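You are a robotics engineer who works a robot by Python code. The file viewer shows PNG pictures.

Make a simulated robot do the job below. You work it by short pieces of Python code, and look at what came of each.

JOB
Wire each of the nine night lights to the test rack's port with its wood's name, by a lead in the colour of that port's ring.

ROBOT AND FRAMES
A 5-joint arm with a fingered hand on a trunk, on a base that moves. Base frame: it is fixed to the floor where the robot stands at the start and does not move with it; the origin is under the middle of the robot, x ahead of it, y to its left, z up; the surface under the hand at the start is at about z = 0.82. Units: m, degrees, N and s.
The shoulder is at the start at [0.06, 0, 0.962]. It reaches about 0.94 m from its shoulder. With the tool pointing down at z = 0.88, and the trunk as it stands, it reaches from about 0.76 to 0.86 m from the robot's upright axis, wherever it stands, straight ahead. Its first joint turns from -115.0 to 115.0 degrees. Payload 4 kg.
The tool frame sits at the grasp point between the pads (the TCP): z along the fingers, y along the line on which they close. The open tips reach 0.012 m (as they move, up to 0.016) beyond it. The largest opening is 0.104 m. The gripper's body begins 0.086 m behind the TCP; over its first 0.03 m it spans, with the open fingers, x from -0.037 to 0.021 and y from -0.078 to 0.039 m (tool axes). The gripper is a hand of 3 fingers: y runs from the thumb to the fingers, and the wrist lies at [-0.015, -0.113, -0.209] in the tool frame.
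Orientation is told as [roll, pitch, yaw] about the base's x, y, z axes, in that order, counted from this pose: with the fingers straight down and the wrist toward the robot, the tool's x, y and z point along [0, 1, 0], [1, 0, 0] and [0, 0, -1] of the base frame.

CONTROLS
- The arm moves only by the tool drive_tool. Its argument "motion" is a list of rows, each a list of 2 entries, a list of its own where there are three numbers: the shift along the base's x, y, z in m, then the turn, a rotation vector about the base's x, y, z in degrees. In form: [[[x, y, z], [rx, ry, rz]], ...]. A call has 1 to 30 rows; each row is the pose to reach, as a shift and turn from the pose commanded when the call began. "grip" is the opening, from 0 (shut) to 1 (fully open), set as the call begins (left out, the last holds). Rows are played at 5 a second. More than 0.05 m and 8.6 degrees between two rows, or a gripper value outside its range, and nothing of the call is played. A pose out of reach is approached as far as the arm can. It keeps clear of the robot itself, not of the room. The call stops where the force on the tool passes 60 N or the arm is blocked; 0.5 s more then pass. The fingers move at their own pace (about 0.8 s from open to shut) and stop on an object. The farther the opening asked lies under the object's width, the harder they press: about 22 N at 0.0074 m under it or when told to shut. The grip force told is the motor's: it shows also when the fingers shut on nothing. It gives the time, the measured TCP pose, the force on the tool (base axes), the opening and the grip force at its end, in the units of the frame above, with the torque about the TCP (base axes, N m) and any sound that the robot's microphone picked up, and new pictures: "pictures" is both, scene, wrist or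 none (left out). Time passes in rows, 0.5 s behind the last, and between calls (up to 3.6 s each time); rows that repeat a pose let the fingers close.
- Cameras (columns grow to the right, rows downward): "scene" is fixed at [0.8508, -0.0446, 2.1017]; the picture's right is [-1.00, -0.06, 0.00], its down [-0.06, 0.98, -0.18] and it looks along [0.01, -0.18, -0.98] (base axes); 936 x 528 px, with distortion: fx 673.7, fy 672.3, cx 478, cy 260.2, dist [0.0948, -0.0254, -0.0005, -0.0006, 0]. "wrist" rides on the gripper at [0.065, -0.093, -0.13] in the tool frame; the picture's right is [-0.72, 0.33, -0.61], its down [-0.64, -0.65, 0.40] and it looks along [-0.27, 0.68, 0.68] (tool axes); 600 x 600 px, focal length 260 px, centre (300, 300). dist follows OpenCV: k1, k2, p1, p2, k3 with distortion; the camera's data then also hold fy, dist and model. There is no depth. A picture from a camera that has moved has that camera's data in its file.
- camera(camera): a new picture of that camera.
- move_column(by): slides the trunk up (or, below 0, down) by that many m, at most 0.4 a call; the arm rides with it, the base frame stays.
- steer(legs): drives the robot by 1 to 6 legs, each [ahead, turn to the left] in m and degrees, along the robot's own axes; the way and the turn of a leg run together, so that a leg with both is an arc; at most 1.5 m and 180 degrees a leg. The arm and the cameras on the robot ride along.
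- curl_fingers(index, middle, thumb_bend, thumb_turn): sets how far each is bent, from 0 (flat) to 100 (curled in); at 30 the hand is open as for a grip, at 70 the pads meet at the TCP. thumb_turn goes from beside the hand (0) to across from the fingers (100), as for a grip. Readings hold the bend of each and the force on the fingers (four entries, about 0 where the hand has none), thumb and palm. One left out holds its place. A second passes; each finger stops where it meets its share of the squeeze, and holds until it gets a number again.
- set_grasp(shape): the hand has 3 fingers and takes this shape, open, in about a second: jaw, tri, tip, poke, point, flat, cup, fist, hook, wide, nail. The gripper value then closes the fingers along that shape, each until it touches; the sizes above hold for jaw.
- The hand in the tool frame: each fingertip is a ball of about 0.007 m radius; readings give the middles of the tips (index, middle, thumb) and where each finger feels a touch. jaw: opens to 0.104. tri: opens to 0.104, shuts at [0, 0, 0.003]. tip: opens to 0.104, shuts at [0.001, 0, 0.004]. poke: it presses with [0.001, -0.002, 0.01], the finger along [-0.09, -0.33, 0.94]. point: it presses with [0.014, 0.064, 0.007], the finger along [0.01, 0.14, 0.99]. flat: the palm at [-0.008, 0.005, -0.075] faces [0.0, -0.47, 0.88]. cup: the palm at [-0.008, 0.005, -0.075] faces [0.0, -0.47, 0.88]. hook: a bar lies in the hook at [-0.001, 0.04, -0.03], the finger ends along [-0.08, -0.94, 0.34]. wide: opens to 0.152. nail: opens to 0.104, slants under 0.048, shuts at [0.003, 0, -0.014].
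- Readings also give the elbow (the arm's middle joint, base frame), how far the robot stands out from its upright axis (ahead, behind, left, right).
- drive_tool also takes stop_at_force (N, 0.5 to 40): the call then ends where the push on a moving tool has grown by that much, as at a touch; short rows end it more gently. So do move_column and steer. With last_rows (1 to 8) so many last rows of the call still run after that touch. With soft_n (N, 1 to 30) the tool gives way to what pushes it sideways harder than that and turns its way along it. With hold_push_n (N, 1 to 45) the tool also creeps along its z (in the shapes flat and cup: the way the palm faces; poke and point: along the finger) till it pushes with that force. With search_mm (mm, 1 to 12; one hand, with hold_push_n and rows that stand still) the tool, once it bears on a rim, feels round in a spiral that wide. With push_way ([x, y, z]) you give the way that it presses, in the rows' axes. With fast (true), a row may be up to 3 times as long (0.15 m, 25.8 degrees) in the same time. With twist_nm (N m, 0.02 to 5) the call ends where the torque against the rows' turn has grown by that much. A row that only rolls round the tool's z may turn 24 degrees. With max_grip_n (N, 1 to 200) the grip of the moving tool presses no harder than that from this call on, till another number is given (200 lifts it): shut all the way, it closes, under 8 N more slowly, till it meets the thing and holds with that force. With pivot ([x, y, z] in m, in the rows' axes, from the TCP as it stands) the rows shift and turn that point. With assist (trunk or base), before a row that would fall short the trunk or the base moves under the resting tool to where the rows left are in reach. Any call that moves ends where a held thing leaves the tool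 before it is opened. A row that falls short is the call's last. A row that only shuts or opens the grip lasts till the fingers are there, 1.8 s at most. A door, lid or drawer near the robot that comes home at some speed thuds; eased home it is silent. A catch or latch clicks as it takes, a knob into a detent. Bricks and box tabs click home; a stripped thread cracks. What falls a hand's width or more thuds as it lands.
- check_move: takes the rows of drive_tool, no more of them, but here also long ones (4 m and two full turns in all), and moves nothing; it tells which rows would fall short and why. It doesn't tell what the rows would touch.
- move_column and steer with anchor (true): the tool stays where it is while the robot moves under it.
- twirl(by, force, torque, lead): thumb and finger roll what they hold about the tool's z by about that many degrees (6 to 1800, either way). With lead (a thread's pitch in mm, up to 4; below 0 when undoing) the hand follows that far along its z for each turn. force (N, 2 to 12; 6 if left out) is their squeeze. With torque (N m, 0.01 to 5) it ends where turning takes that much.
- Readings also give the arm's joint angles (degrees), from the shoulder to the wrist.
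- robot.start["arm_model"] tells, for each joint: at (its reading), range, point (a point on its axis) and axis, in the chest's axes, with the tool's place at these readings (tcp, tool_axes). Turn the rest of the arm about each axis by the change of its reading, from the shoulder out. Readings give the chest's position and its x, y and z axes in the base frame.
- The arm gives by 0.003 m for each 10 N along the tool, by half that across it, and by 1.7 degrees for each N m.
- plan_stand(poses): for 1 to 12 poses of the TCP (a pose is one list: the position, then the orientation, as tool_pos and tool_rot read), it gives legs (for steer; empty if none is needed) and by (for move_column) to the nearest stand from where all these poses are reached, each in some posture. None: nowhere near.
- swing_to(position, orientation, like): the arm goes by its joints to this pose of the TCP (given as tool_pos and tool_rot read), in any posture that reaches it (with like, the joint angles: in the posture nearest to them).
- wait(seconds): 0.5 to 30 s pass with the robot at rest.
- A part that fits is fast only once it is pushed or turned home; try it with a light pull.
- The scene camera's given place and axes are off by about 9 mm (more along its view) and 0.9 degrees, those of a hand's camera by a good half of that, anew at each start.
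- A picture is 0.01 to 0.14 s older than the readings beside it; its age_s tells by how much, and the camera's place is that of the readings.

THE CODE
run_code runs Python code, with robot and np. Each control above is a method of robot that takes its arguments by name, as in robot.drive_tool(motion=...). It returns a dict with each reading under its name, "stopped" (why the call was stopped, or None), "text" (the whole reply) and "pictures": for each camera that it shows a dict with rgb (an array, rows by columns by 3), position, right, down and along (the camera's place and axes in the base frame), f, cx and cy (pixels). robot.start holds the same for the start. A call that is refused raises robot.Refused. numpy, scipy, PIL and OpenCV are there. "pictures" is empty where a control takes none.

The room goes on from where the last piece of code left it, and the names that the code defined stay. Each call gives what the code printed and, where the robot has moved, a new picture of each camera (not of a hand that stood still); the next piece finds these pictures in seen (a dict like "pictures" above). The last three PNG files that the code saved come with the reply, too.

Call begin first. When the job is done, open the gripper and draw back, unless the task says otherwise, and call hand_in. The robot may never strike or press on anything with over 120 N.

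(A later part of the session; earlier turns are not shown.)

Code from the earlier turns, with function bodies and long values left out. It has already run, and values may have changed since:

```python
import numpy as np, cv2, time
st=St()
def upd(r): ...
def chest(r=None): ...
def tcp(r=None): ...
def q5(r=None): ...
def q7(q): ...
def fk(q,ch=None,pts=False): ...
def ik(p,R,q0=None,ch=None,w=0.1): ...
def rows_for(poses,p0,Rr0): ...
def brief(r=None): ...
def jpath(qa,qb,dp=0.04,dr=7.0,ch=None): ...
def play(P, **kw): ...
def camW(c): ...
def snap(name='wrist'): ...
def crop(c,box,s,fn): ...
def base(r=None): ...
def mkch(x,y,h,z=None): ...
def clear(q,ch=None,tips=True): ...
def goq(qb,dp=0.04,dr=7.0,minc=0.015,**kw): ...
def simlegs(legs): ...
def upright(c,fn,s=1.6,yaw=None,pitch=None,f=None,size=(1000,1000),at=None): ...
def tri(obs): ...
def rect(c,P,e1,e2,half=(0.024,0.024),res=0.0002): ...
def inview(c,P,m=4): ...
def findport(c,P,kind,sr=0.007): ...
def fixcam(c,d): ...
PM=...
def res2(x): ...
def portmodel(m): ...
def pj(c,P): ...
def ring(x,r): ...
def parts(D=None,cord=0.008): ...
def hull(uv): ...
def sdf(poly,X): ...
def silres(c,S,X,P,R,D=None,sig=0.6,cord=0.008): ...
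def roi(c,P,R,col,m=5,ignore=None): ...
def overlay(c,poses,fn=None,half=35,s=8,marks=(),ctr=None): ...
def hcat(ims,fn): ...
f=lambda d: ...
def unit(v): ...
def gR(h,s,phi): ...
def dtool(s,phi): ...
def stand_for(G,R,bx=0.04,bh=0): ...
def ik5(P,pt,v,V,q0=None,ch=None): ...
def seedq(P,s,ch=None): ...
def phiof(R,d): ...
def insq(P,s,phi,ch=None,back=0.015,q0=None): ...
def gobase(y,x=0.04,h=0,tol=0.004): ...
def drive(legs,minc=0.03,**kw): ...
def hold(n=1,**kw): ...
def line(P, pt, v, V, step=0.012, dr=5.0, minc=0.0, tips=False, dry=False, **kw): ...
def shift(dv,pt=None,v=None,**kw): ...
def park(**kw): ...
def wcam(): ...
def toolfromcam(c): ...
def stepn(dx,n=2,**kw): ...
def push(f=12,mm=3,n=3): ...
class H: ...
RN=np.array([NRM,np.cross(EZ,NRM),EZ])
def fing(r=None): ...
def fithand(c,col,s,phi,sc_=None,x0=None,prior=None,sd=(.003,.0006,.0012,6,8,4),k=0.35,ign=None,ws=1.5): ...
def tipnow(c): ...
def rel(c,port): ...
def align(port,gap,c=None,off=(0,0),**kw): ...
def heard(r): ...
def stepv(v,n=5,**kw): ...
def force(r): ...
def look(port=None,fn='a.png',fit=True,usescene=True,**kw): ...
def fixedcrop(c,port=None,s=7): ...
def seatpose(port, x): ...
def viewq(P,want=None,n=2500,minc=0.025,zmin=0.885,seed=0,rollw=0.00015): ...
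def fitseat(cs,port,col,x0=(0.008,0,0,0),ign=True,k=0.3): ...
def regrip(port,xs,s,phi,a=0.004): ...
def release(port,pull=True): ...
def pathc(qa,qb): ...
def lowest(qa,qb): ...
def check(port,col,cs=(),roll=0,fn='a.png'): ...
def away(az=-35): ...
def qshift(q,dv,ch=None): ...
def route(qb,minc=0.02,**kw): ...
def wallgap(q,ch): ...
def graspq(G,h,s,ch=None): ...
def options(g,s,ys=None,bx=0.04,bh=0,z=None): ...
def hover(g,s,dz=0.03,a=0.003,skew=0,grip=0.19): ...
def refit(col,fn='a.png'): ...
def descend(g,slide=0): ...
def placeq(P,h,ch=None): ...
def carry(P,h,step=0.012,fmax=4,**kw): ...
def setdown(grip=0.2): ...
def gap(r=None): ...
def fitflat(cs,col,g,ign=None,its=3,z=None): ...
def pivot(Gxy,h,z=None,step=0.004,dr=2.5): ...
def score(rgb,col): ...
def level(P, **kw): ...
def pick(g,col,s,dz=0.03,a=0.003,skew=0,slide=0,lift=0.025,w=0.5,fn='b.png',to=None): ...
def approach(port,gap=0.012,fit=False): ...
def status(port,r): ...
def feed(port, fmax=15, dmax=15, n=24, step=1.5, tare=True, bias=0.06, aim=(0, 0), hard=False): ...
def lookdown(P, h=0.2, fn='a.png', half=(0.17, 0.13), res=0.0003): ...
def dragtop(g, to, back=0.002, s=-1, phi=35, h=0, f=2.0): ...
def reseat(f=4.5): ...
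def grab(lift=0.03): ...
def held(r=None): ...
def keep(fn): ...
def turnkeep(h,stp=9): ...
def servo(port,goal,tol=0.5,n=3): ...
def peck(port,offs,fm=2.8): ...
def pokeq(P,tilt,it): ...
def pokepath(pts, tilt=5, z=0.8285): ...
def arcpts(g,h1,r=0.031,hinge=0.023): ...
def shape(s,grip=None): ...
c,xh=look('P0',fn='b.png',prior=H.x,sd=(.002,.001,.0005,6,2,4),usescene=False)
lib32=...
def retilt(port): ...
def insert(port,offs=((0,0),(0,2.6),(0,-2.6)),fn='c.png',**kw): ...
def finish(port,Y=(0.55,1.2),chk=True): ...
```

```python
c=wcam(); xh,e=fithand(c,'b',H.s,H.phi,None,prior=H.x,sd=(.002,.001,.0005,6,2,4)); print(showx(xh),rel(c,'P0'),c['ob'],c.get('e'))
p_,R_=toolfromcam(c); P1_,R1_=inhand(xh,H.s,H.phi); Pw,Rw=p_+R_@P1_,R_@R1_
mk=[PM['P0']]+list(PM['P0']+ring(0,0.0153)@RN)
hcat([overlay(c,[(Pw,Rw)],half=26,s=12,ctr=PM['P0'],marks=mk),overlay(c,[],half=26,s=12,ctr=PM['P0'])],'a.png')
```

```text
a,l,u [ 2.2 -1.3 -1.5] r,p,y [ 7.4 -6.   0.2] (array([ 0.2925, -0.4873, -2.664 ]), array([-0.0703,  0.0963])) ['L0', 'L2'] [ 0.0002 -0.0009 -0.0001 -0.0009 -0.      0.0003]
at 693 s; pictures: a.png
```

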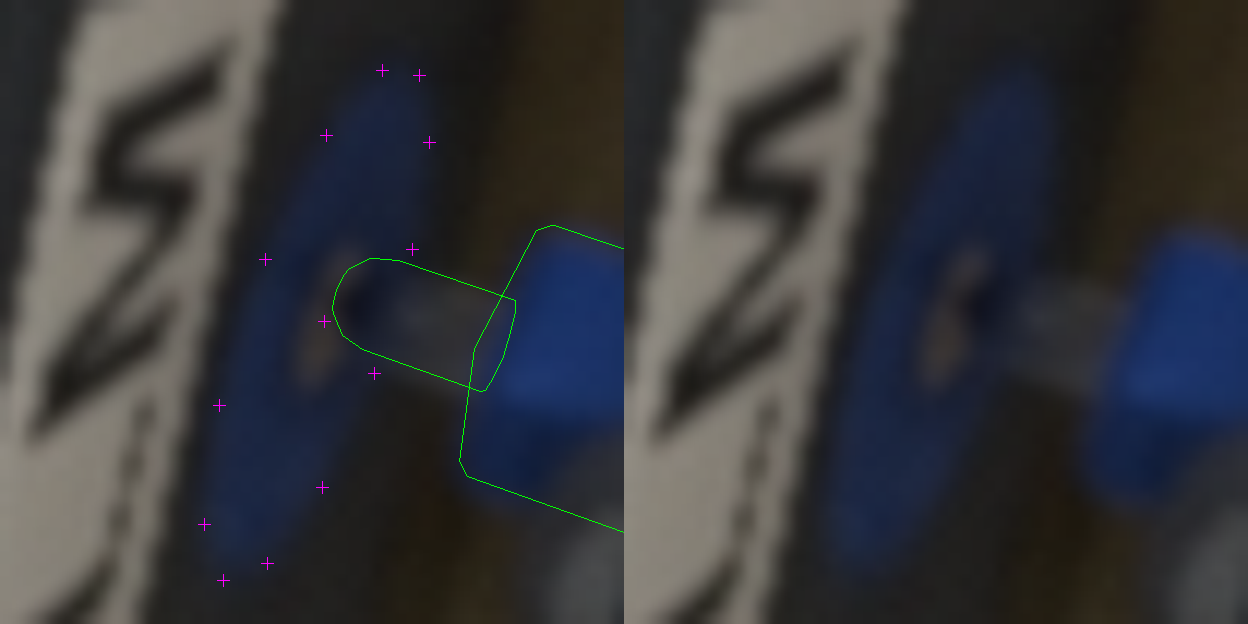

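```python
o=peck('P0',[(0.5,-4.6)]); fing()
c=wcam(); overlay(c,[],half=26,s=10,ctr=PM['P0'],marks=mk).save('a.png')
```

```text
(0.5, -4.6) 2.0(0.5,-4.8) F-0.6(-0.1,0.1) | 2.0(0.5,-4.7) F-0.8(-0.1,-0.0) | 3.1(0.9,-3.9) F-1.3(-0.2,-0.7) | 4.2(0.6,-4.8) F-2.2(-0.6,-0.1)
  w 0.0062 g 11.8 ff 9.9 9.6 tips [0.0015, 0.0098, 0.0038] [0.0008, -0.009, 0.0019] touch [[0.0009, 0.0071, 0.0048], None, [0.0001, -0.0049, 0.0027]] F [-2.4 -0.6 -0.2]
at 702 s; pictures: scene, wrist, a.png
```

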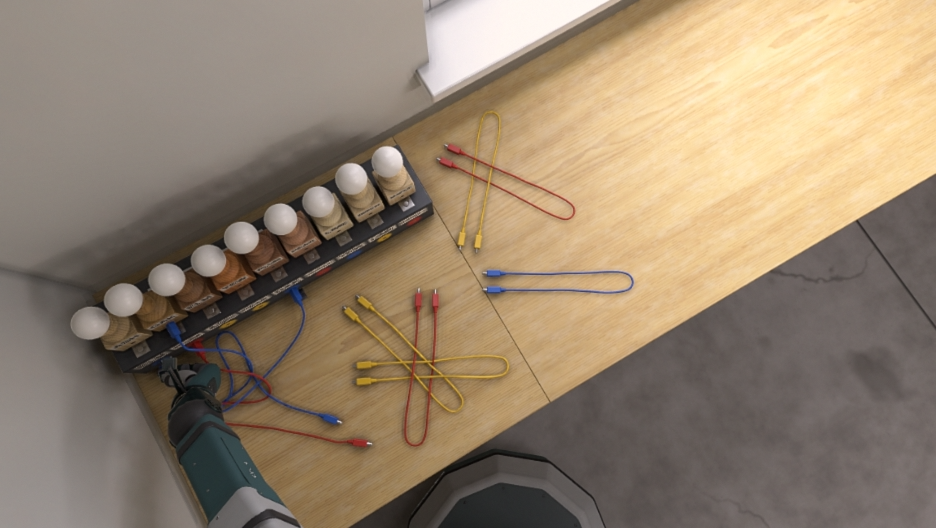

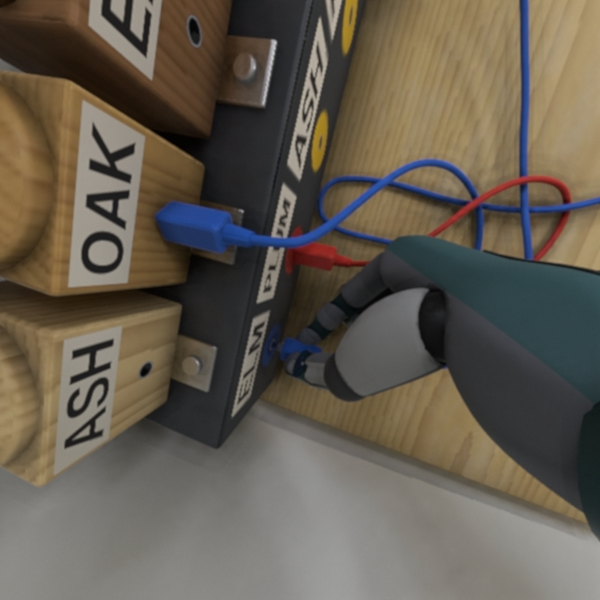

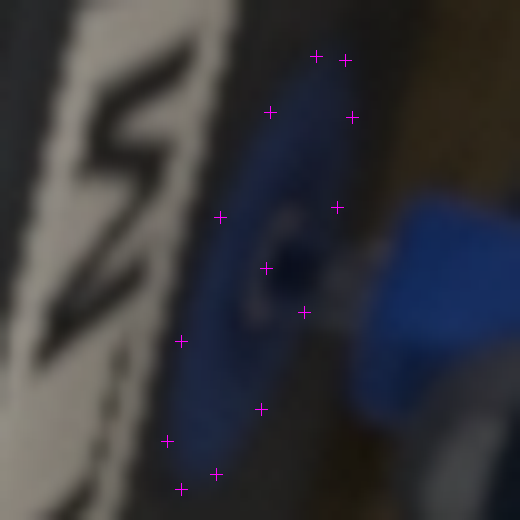

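```python
H.x[1]=-0.0002; H.x[2]=-0.0016
c,e=retilt('P0'); print(e); align('P0',-e[0]/1000+0.0005,c,step=0.002,dr=1.5,minc=-0.005); hold(3)
ok=feed('P0',tare=False); print(ok); fixedcrop(wcam(),'P0',s=6).save('c.png')
```

```text
retilt a,l,u [ 2.4  0.  -1.3] r,p,y [  5.  -10.1   4.7]
[ 4.2402  0.9481 -3.2703]
4.8(-0.7,-0.0) F-2.6(-0.3,0.3) | 6.0(-0.6,-0.2) F-3.6(-0.7,-0.2) | 7.1(-0.0,-0.3) F-5.5(-1.8,-0.2) | 7.9(-0.4,-0.6) F-7.2(-1.3,0.4) | 8.9(0.3,-0.2) F-9.3(-1.9,-0.2) | 11.7(0.9,-0.7) F-8.0(-1.7,-0.2) {'heard': 'snap'} | 11.2(-0.7,1.8) F-8.1(-1.4,-0.3) | 12.9(0.5,0.1) F-10.8(-1.4,0.7)
  w 0.005 g 22.2 ff 20.8 20.1 tips [0.0015, 0.0098, 0.0038] [0.0, -0.0071, 0.0019] touch [[0.0013, 0.0076, 0.0039], None, [-0.0004, -0.004, 0.002]] F [-11.   -1.3   0.6]
True
at 714 s; pictures: scene, wrist, c.png
```

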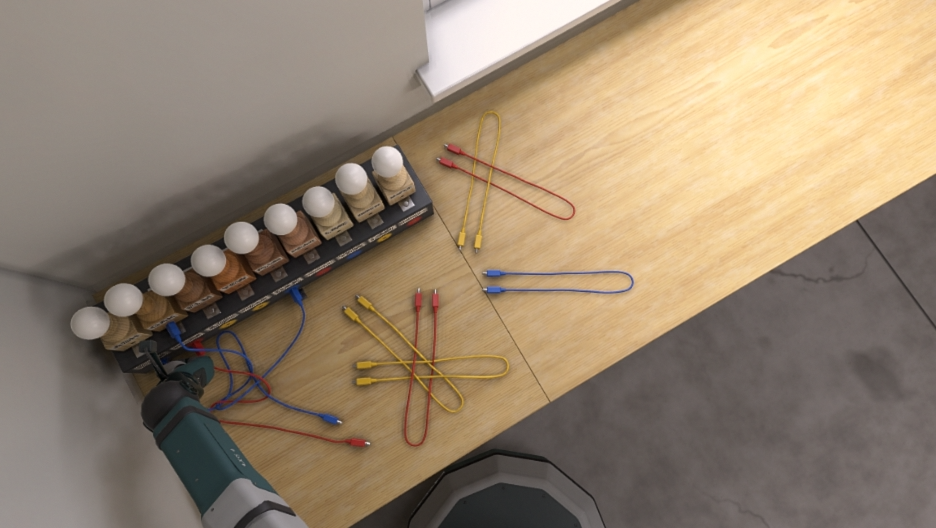

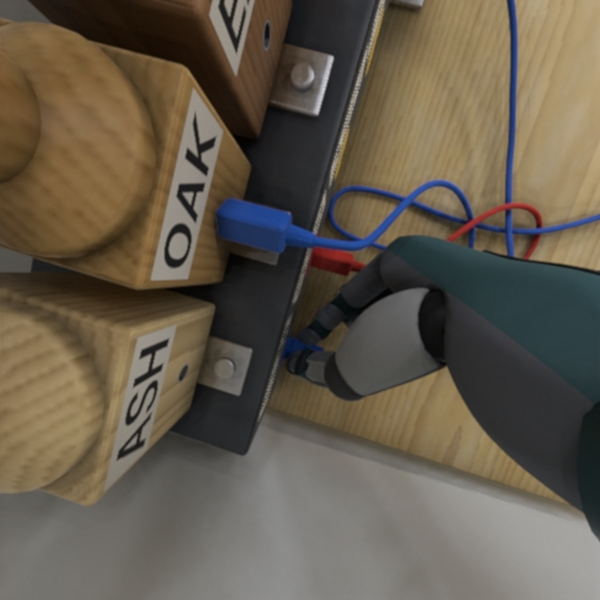

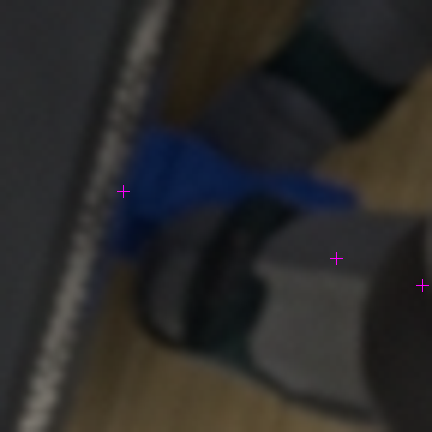

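```python
L=finish('P0')
```

```text
13.0(0.5,0.1) F-13.2(-0.7,0.4)
light pull [ 4.2 -0.6 -1.4] {}
P0 depth 8.3 roll 137 pitch 9.5 yaw -0.0 0.112
0 r 0.5275 0.8945 -128 0.95 | 1 r 0.6934 0.6705 -33 0.9 | 2 r 0.6751 0.6440 -31 0.8 | 3 r 0.8061 1.0561 12 0.7 | 4 y 0.7402 0.7594 21 0.9 | 5 y 0.6394 0.8151 64 0.9 | 6 y 0.7344 0.7912 17 0.88 | 7 y 0.6143 0.8303 63 0.88 | 8 b 0.5884 0.9153 -141 0.93 |
at 732 s; pictures: scene, wrist, a.png, b.png
```

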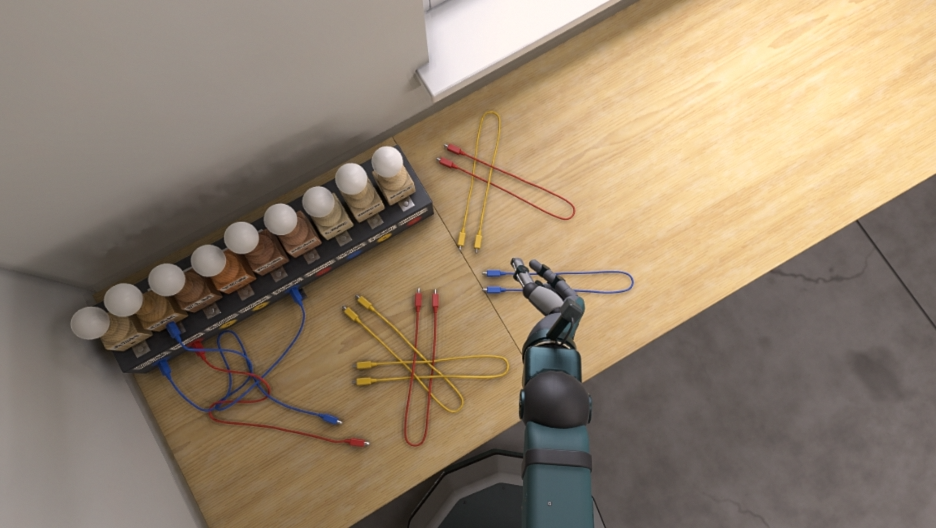

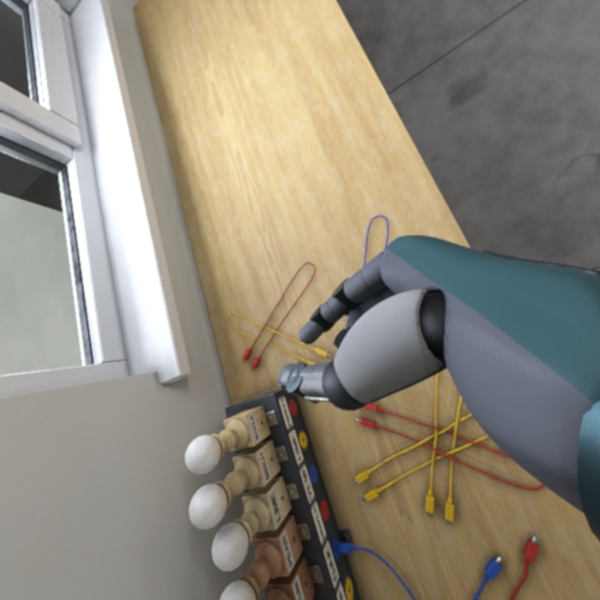

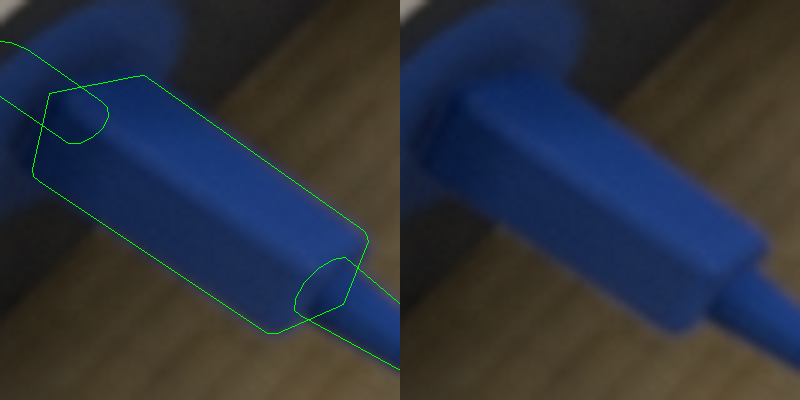

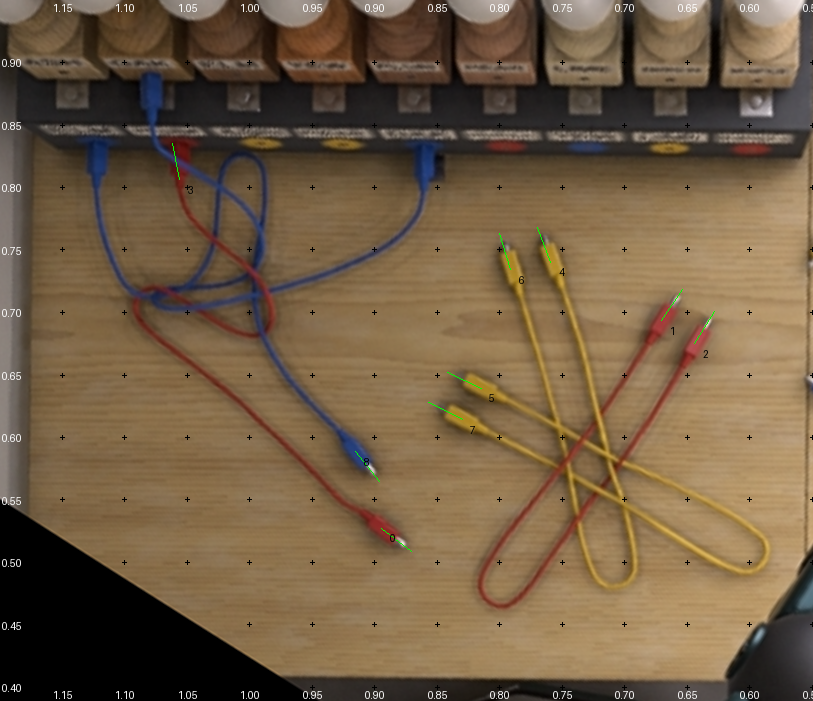

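```python
c=lookdown([0.585,0.725],0.13,half=(0.06,0.06),res=0.00013)
```

```text
at 736 s; pictures: scene, wrist, a.png
```

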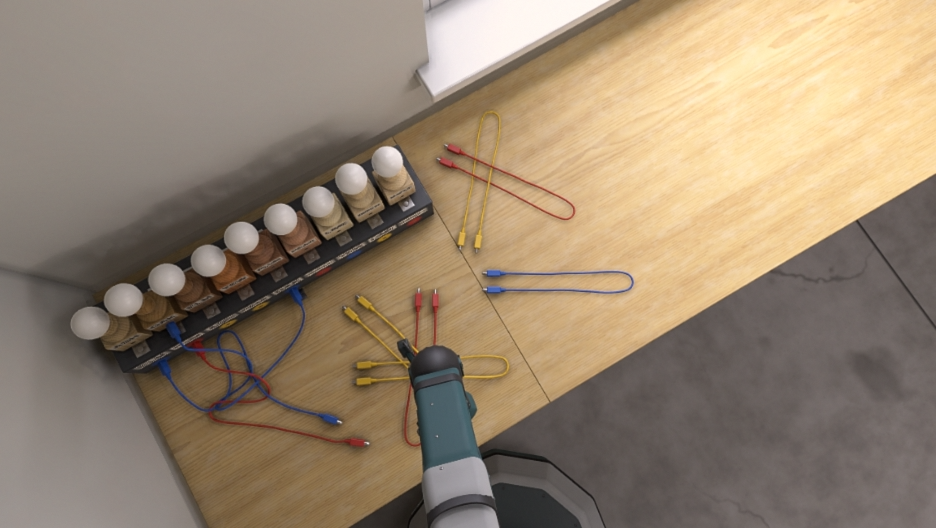

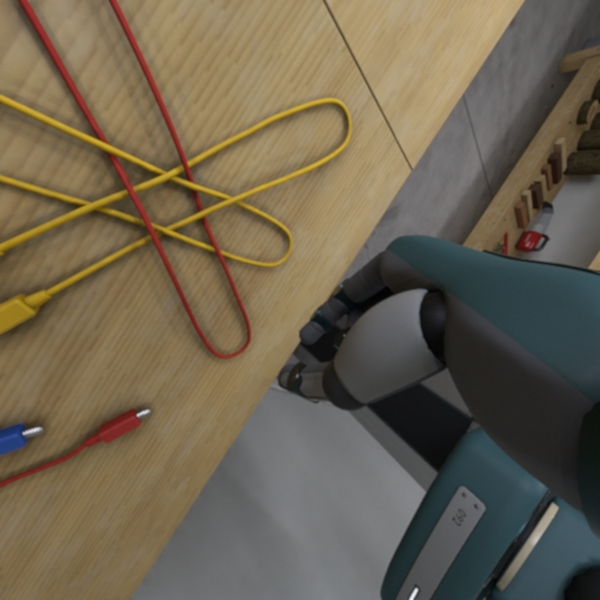

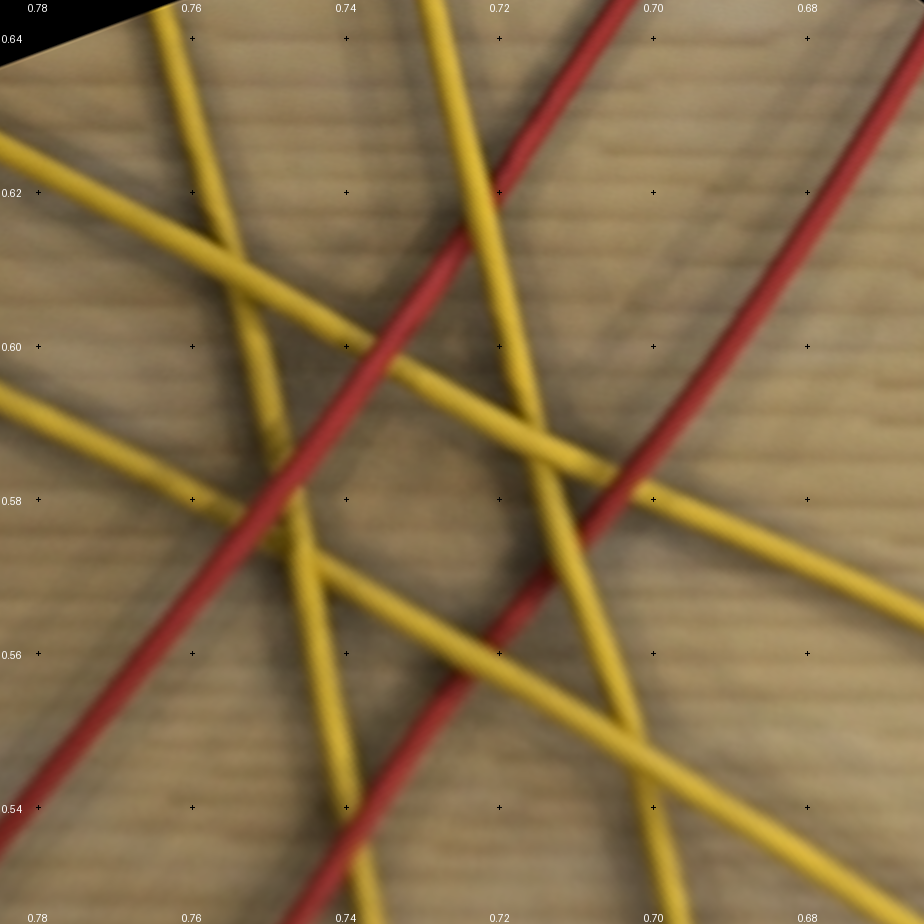

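```python
lib33=r'''
def turnto(h):
    # turn the base with the arm folded high, keeping the arm toward the bench or the free side
    while abs(h-base()[2])>1.2:
        d=float(np.clip(h-base()[2],-60,60)); bh=base()[2]
        az0=5 if d<0 else 5-d
        route([np.clip(bh-az0,-110,110),0,108,30,q5()[4]]); drive([[0,d]])
def goy(y,x=0.05):
    # with the base along the bench: drive to Y, steering gently toward X
    bx,by,bh=base(); dy=y-by
    if abs(dy)>0.12:
        want=np.degrees(np.arctan2(abs(dy),np.sign(dy)*(x-bx))); want=np.clip(want,86,94)
        if abs(want-bh)>0.8: drive([[0,want-bh]],minc=0.0)
    drive([[dy/np.sin(np.radians(base()[2])),0]],minc=0.0); print('base',np.round(base(),3))
XMAX=0.064
'''
open('/workdir/lib33.py','w').write(lib33); exec(lib33)
route([20,0,108,30,45]); drive([[-0.012,0]]); turnto(90); route([100,0,108,30,45]); goy(0.53); upd(robot.move_column(by=-0.09)); brief()
c=lookdown([0.82,0.46],0.22,half=(0.14,0.11),res=0.0003)
```

```text
base [ 0.052  0.526 91.71 ]
t 754.3 stop None | p [0.5815 0.5452 1.1116] q [100.    0.  107.8  30.3  44.8] F [ 0.2  0.1 -0.1] w 0.0179 g 0.1 | chest [0.0516 0.5256 1.0304] 91.71
at 757 s; pictures: scene, wrist, a.png
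```

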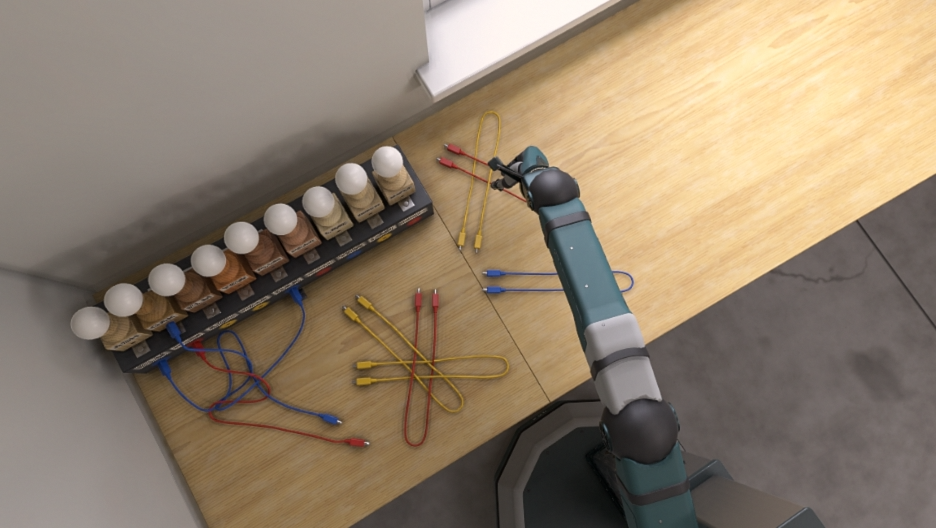

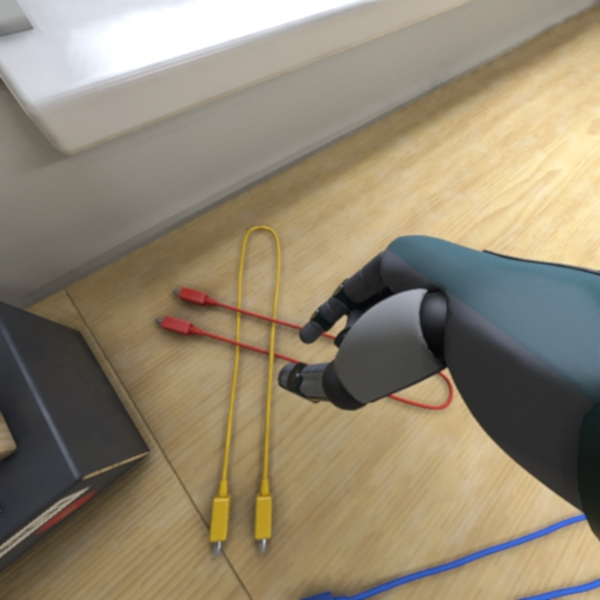

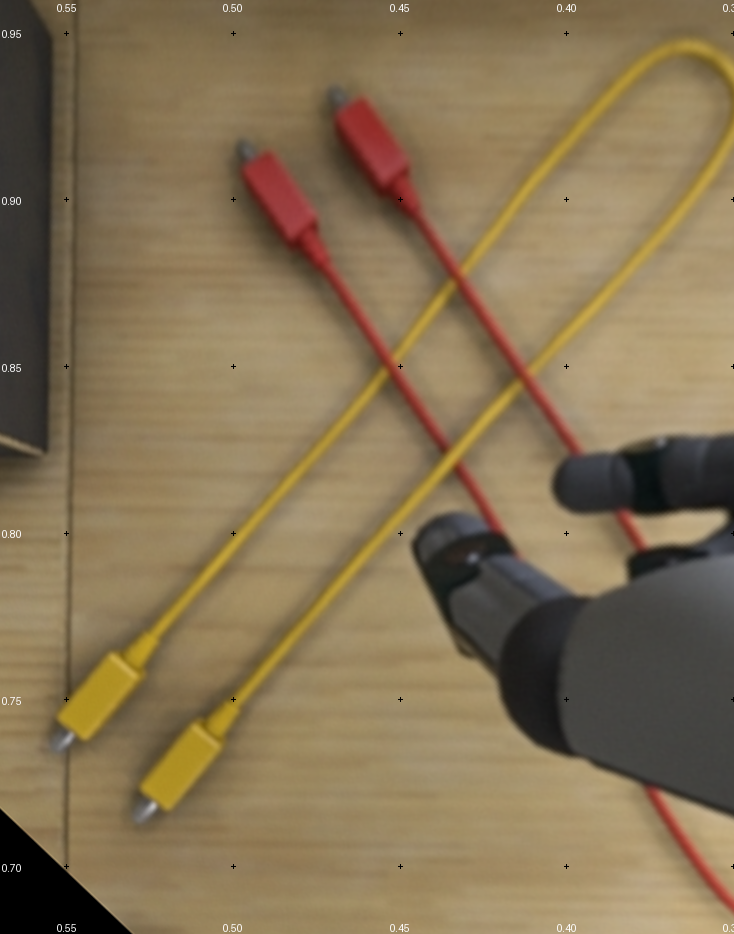

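```python
import inspect,glob
print(brief())
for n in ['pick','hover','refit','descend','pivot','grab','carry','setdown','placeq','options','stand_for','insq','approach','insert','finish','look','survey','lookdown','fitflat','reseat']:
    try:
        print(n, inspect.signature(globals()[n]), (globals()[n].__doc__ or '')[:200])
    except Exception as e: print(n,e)
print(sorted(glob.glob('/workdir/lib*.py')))
```

```text
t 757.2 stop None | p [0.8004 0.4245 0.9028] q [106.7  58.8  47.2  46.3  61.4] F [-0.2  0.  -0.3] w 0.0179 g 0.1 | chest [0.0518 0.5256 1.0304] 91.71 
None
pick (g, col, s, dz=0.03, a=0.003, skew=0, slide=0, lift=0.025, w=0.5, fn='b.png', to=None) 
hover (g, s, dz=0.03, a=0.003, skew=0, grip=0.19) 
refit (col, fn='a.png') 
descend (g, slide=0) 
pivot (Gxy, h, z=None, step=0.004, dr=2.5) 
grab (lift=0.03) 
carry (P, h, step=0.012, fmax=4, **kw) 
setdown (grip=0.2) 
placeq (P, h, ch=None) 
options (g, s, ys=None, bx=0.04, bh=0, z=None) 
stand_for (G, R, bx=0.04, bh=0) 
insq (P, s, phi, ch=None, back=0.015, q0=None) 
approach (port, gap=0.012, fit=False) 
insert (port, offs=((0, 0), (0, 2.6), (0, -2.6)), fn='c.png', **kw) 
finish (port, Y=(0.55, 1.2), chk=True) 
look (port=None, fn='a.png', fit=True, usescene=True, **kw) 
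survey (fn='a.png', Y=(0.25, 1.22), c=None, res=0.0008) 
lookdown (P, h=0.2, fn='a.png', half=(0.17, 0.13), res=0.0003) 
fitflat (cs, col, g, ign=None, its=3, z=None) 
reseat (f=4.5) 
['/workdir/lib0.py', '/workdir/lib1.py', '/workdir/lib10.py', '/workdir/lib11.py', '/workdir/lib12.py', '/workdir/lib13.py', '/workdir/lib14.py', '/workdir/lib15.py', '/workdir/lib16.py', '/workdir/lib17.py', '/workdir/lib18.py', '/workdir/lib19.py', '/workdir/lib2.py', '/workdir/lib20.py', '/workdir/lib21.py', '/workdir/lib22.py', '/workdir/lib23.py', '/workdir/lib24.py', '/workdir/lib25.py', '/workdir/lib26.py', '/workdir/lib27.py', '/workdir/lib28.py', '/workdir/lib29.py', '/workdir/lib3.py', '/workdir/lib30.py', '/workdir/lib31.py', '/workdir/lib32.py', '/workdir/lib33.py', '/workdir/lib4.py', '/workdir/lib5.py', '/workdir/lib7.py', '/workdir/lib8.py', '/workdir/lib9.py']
at 757 s; pictures: none, as the robot has not moved
```

```python
import re,os
src={}
for i in list(range(0,34)):
    p=f'/workdir/lib{i}.py'
    if not os.path.exists(p): continue
    t=open(p).read()
    parts=re.split(r'(?m)^(?=def |class )',t)
    for q in parts:
        m=re.match(r'(def|class) (\w+)',q)
        if m: src[m.group(2)]=(i,q)
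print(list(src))
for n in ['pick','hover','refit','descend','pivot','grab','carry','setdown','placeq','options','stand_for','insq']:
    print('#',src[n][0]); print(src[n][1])
```

```text
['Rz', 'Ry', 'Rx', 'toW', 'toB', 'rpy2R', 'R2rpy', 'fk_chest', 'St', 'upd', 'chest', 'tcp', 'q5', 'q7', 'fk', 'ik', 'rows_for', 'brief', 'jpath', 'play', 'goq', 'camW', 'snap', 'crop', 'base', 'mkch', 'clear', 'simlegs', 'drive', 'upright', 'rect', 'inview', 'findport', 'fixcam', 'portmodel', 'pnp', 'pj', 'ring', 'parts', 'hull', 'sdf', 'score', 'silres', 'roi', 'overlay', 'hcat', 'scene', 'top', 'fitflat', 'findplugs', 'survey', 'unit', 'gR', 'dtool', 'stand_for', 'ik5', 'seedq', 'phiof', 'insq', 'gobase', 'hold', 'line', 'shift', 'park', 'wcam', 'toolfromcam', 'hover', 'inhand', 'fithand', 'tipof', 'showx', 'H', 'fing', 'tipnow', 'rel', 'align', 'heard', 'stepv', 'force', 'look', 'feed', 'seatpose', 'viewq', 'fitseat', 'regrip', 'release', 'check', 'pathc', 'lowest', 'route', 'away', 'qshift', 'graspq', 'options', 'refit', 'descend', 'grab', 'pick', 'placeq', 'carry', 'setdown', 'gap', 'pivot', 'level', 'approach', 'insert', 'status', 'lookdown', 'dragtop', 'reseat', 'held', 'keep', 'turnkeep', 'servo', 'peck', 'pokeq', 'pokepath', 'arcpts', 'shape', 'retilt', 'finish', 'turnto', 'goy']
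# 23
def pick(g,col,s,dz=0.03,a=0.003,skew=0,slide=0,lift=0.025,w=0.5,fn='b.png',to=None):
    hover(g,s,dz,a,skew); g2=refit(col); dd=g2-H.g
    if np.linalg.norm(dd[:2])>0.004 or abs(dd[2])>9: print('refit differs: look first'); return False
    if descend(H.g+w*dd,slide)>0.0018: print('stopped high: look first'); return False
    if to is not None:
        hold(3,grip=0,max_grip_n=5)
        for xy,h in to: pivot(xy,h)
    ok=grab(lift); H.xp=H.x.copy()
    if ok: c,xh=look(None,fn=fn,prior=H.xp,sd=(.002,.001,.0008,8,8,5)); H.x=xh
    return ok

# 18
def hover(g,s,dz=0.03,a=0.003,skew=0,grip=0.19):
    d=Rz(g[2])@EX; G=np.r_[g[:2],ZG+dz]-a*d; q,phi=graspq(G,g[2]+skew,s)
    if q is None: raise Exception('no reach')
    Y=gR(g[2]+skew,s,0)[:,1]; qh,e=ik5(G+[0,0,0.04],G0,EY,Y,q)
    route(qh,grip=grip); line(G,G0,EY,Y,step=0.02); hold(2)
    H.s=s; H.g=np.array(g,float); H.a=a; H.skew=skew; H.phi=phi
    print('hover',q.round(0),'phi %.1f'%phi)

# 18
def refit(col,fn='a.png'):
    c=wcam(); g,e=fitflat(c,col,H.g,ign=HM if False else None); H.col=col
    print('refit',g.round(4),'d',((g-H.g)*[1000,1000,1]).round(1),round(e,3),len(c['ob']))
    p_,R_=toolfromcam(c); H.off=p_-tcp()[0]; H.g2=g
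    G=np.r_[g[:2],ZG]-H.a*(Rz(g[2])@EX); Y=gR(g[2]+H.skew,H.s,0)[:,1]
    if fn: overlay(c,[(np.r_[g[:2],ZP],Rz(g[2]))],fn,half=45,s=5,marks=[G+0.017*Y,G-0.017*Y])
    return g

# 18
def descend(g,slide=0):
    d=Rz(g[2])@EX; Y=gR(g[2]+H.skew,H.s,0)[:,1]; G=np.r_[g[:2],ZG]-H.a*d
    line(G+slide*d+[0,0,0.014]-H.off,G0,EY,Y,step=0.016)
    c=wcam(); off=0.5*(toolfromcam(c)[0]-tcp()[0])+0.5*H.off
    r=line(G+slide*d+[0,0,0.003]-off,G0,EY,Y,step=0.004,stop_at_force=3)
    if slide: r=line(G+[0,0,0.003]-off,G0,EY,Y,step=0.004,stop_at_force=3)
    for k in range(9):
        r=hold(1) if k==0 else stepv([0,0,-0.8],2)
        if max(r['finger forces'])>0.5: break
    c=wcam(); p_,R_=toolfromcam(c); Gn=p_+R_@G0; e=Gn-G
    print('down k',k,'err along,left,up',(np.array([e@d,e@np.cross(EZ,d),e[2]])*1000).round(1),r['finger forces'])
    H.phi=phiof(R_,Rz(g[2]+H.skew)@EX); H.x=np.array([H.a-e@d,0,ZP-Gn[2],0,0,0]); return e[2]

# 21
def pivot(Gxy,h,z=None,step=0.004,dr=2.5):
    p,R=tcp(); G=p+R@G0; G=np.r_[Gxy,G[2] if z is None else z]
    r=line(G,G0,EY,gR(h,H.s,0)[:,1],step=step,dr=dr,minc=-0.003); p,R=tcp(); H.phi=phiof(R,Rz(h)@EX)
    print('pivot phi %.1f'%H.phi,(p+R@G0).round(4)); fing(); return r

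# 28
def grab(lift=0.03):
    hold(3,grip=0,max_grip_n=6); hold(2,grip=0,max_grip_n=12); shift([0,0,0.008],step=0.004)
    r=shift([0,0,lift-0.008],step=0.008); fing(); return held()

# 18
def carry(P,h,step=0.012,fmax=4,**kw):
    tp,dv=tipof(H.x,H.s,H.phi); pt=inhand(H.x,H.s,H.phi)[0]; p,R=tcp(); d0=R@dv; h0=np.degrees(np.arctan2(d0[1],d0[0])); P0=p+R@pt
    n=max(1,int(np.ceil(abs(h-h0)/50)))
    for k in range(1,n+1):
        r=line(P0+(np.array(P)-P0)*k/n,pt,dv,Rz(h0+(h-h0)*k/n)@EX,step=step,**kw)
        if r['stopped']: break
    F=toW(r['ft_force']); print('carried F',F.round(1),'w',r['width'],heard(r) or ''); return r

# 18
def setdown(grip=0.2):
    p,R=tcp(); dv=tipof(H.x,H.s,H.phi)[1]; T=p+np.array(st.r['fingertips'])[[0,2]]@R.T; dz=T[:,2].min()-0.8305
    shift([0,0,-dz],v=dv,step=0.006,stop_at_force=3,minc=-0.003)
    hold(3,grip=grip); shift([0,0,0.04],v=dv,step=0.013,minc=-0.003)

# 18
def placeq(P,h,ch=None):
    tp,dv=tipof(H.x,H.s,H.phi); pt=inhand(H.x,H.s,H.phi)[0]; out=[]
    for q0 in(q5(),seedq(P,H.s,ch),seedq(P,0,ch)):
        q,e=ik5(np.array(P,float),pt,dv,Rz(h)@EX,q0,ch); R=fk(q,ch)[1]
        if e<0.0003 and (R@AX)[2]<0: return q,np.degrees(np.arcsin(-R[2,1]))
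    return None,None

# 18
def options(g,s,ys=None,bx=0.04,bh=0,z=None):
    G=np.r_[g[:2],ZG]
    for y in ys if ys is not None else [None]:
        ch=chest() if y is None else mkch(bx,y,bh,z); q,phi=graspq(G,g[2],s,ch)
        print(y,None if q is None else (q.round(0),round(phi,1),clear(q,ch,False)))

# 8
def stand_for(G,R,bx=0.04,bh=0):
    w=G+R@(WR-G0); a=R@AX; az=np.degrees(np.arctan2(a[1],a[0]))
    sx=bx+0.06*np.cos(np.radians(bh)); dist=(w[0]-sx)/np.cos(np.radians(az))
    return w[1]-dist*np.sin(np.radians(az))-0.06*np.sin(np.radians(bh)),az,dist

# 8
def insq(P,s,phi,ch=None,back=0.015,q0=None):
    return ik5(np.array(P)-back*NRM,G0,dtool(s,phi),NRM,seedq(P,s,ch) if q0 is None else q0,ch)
at 757 s; pictures: none, as the robot has not moved
```

```python
L=survey('a.png',Y=(0.1,1.22))
c=wcam(); top(c,'b.png',X=(0.62,1.0),Y=(0.28,0.62),res=0.0004)
```

```text
Traceback (most recent call last):
  File "code97", line 1, in <module>
    L=survey('a.png',Y=(0.1,1.22))
TypeError: 'list' object is not callable
at 757 s; pictures: none, as the robot has not moved
```

```python
exec(src['parts'][1].split('\n\n')[0]); print(src['parts'][0],src['parts'][1][:600])
L=survey('a.png',Y=(0.1,1.22))
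c=wcam(); top(c,'b.png',X=(0.62,1.0),Y=(0.28,0.62),res=0.0004)
```

```text
5 def parts(D=None,cord=0.008):
    D=D or DIM; h=np.array([D['L'],D['W'],D['H']])/2; b=0.0008
    S=np.array([[i,j,k] for i in(-1,1) for j in(-1,1) for k in(-1,1)])
    box=np.vstack([S*(h-b*(1-np.eye(3)[i])) for i in range(3)])
    x=-h[0]
    cone=np.vstack([ring(x,D['r1']),ring(x-D['S'],D['r2'])]); cd=np.vstack([ring(x-D['S'],D['rc']),ring(x-D['S']-cord,D['rc'])])
    t=h[0]+D['B']; r=D['rb']
    bar=np.vstack([ring(h[0],r),ring(t-r,r),ring(t-r*.5,r*.866),ring(t-r*.134,r*.5),[[t,0,0]]])
    return box,cone,cd,bar

0 r 0.5275 0.8945 -128 0.95 | 1 r 0.6933 0.6705 -34 0.88 | 2 r 0.8991 0.4862 35 0.8 | 3 r 0.9149 0.4590 35 0.79 | 4 r 0.6744 0.6444 -31 0.74 | 5 r 0.8061 1.0561 12 0.69 | 6 y 0.6393 0.8152 64 0.9 | 7 y 0.7341 0.7913 18 0.89 | 8 y 0.7399 0.7594 21 0.88 | 9 y 0.6139 0.8297 64 0.88 | 10 b 0.5883 0.9152 -141 0.93 | 11 b 0.6647 0.5212 59 0.92 | 12 b 0.6373 0.5377 59 0.91 |
at 757 s; pictures: a.png, b.png
```

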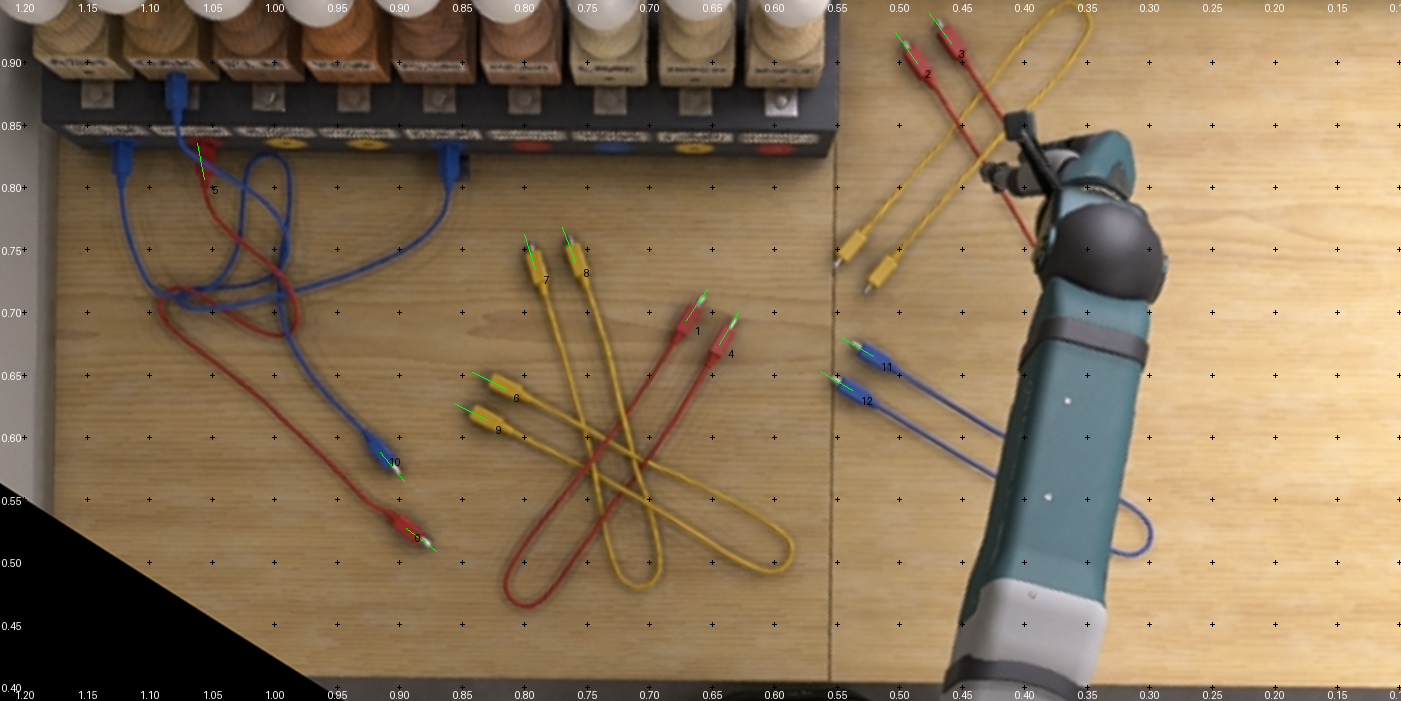

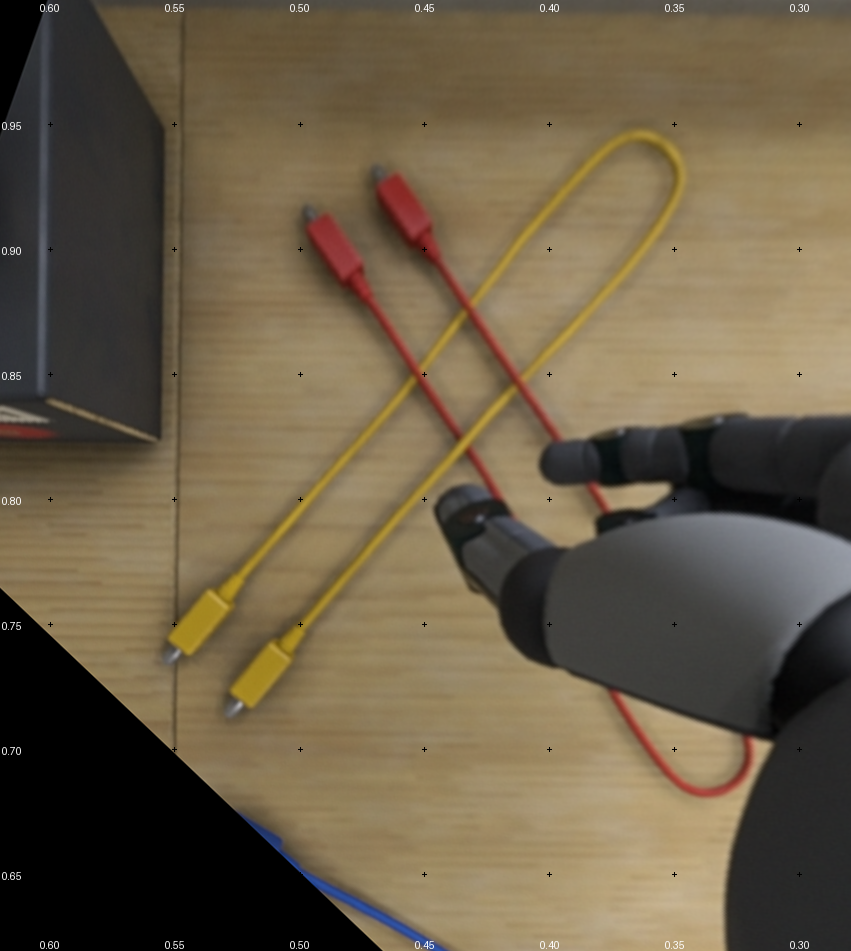

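```python
g,e=fitflat(c,'r',np.array([0.9149,0.459,35])); print(g,e)
options(g,1)
hover(g,1); g2=refit('r')
```

```text
[ 0.9154  0.4584 33.4151] 0.09155477555856695
None (array([103.,  75.,  42.,   4.,  63.]), np.float64(50.3), (0.0088, 'bench', 12))
hover [103.  71.  45.   5.  63.] phi 50.0
refit [ 0.9148  0.4587 34.0968] d [-0.6  0.3  0.7] 0.0 0
at 761 s; pictures: scene, wrist, a.png
```

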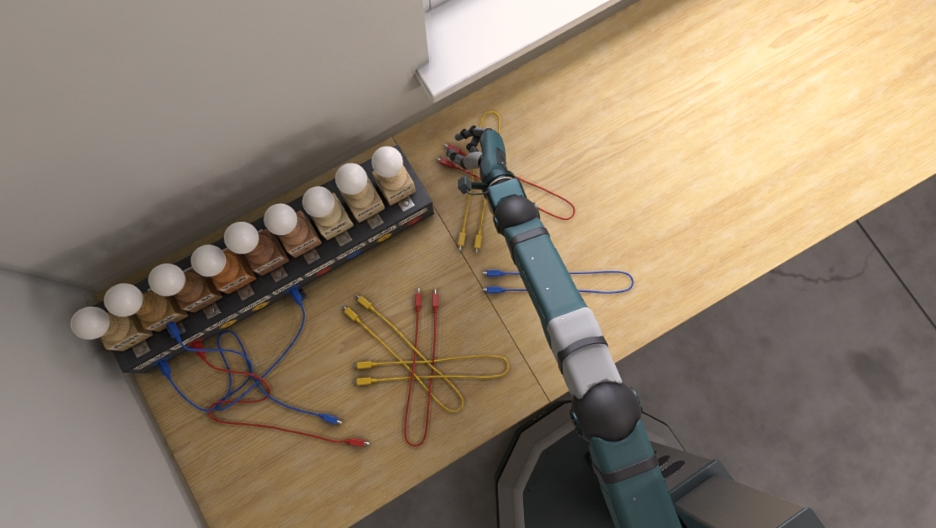

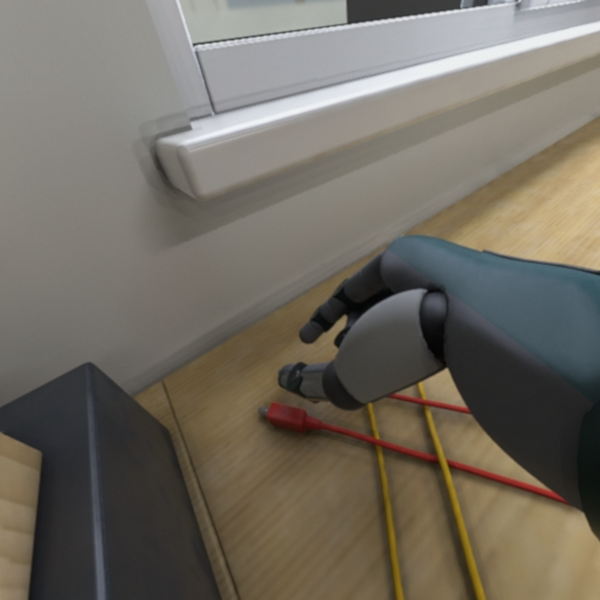

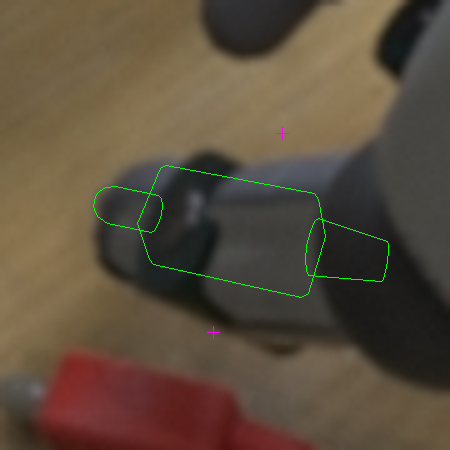

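```python
ga,e=fitflat(c,'r',np.array([0.8991,0.4862,35])); c2=wcam(); gb,e2=fitflat(c2,'r',ga); print(ga,gb,e,e2)
dd=(gb-ga); dd[2]=0
g=H.g+0.7*dd; print(g)
descend(g)
ok=grab(0.03); print(ok)
```

```text
[ 0.8994  0.4859 34.1005] [ 0.8994  0.4858 34.4195] 0.08174136307994714 0.10177594141050822
[ 0.9154  0.4583 33.4151]
down k 3 err along,left,up [-0.   0.7  0.9] [0.8, 0.0, 0.0, 0.0, 0.9, 0.1]
  w 0.0058 g 5.6 ff 5.3 5.4 tips [0.0013, 0.0102, 0.0034] [0.0011, -0.0118, 0.0036] touch [[0.0014, 0.0051, 0.0044], None, [0.0019, -0.0066, 0.003]] F [-0.5 -0.5 -0.4]
True
at 768 s; pictures: scene, wrist
```

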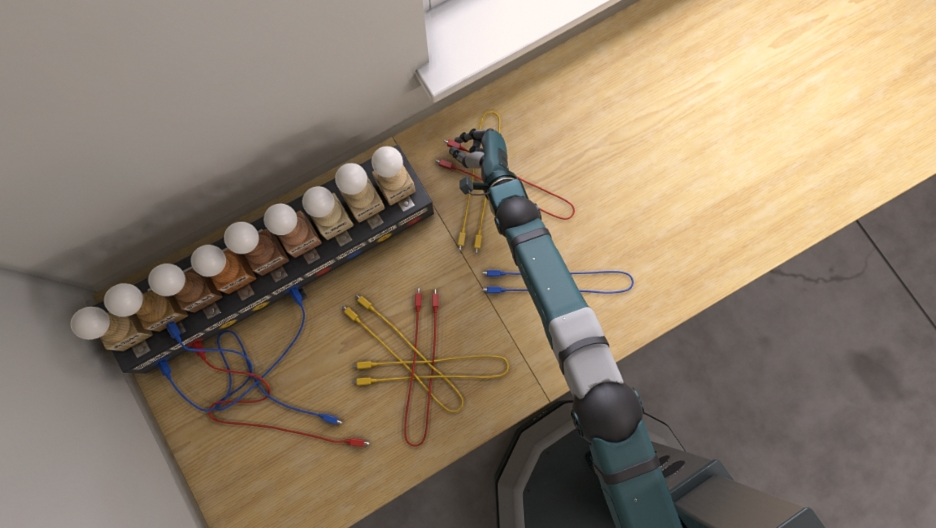

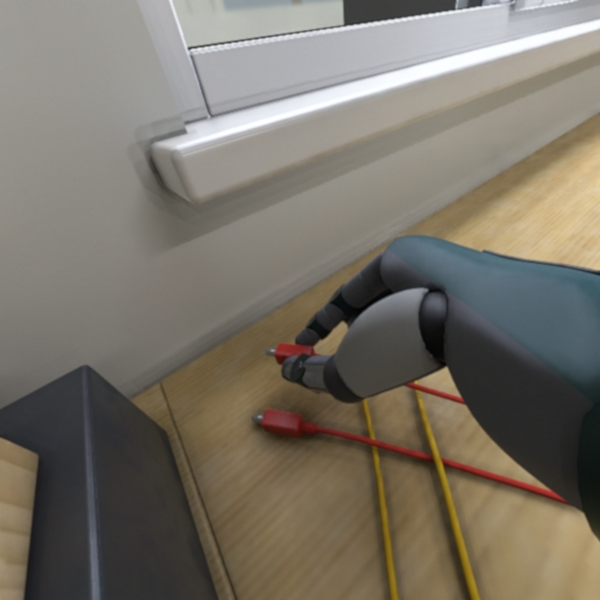

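```python
H.col='r'
carry([0.85,0.43,0.885],30)
goy(0.25); print(tcp()[0],held())
```

```text
carried F [ 0.1 -0.3 -0.5] w 0.0059 
base [ 0.05   0.25  89.733]
[0.838  0.1241 0.8893] True
at 773 s; pictures: scene, wrist
```

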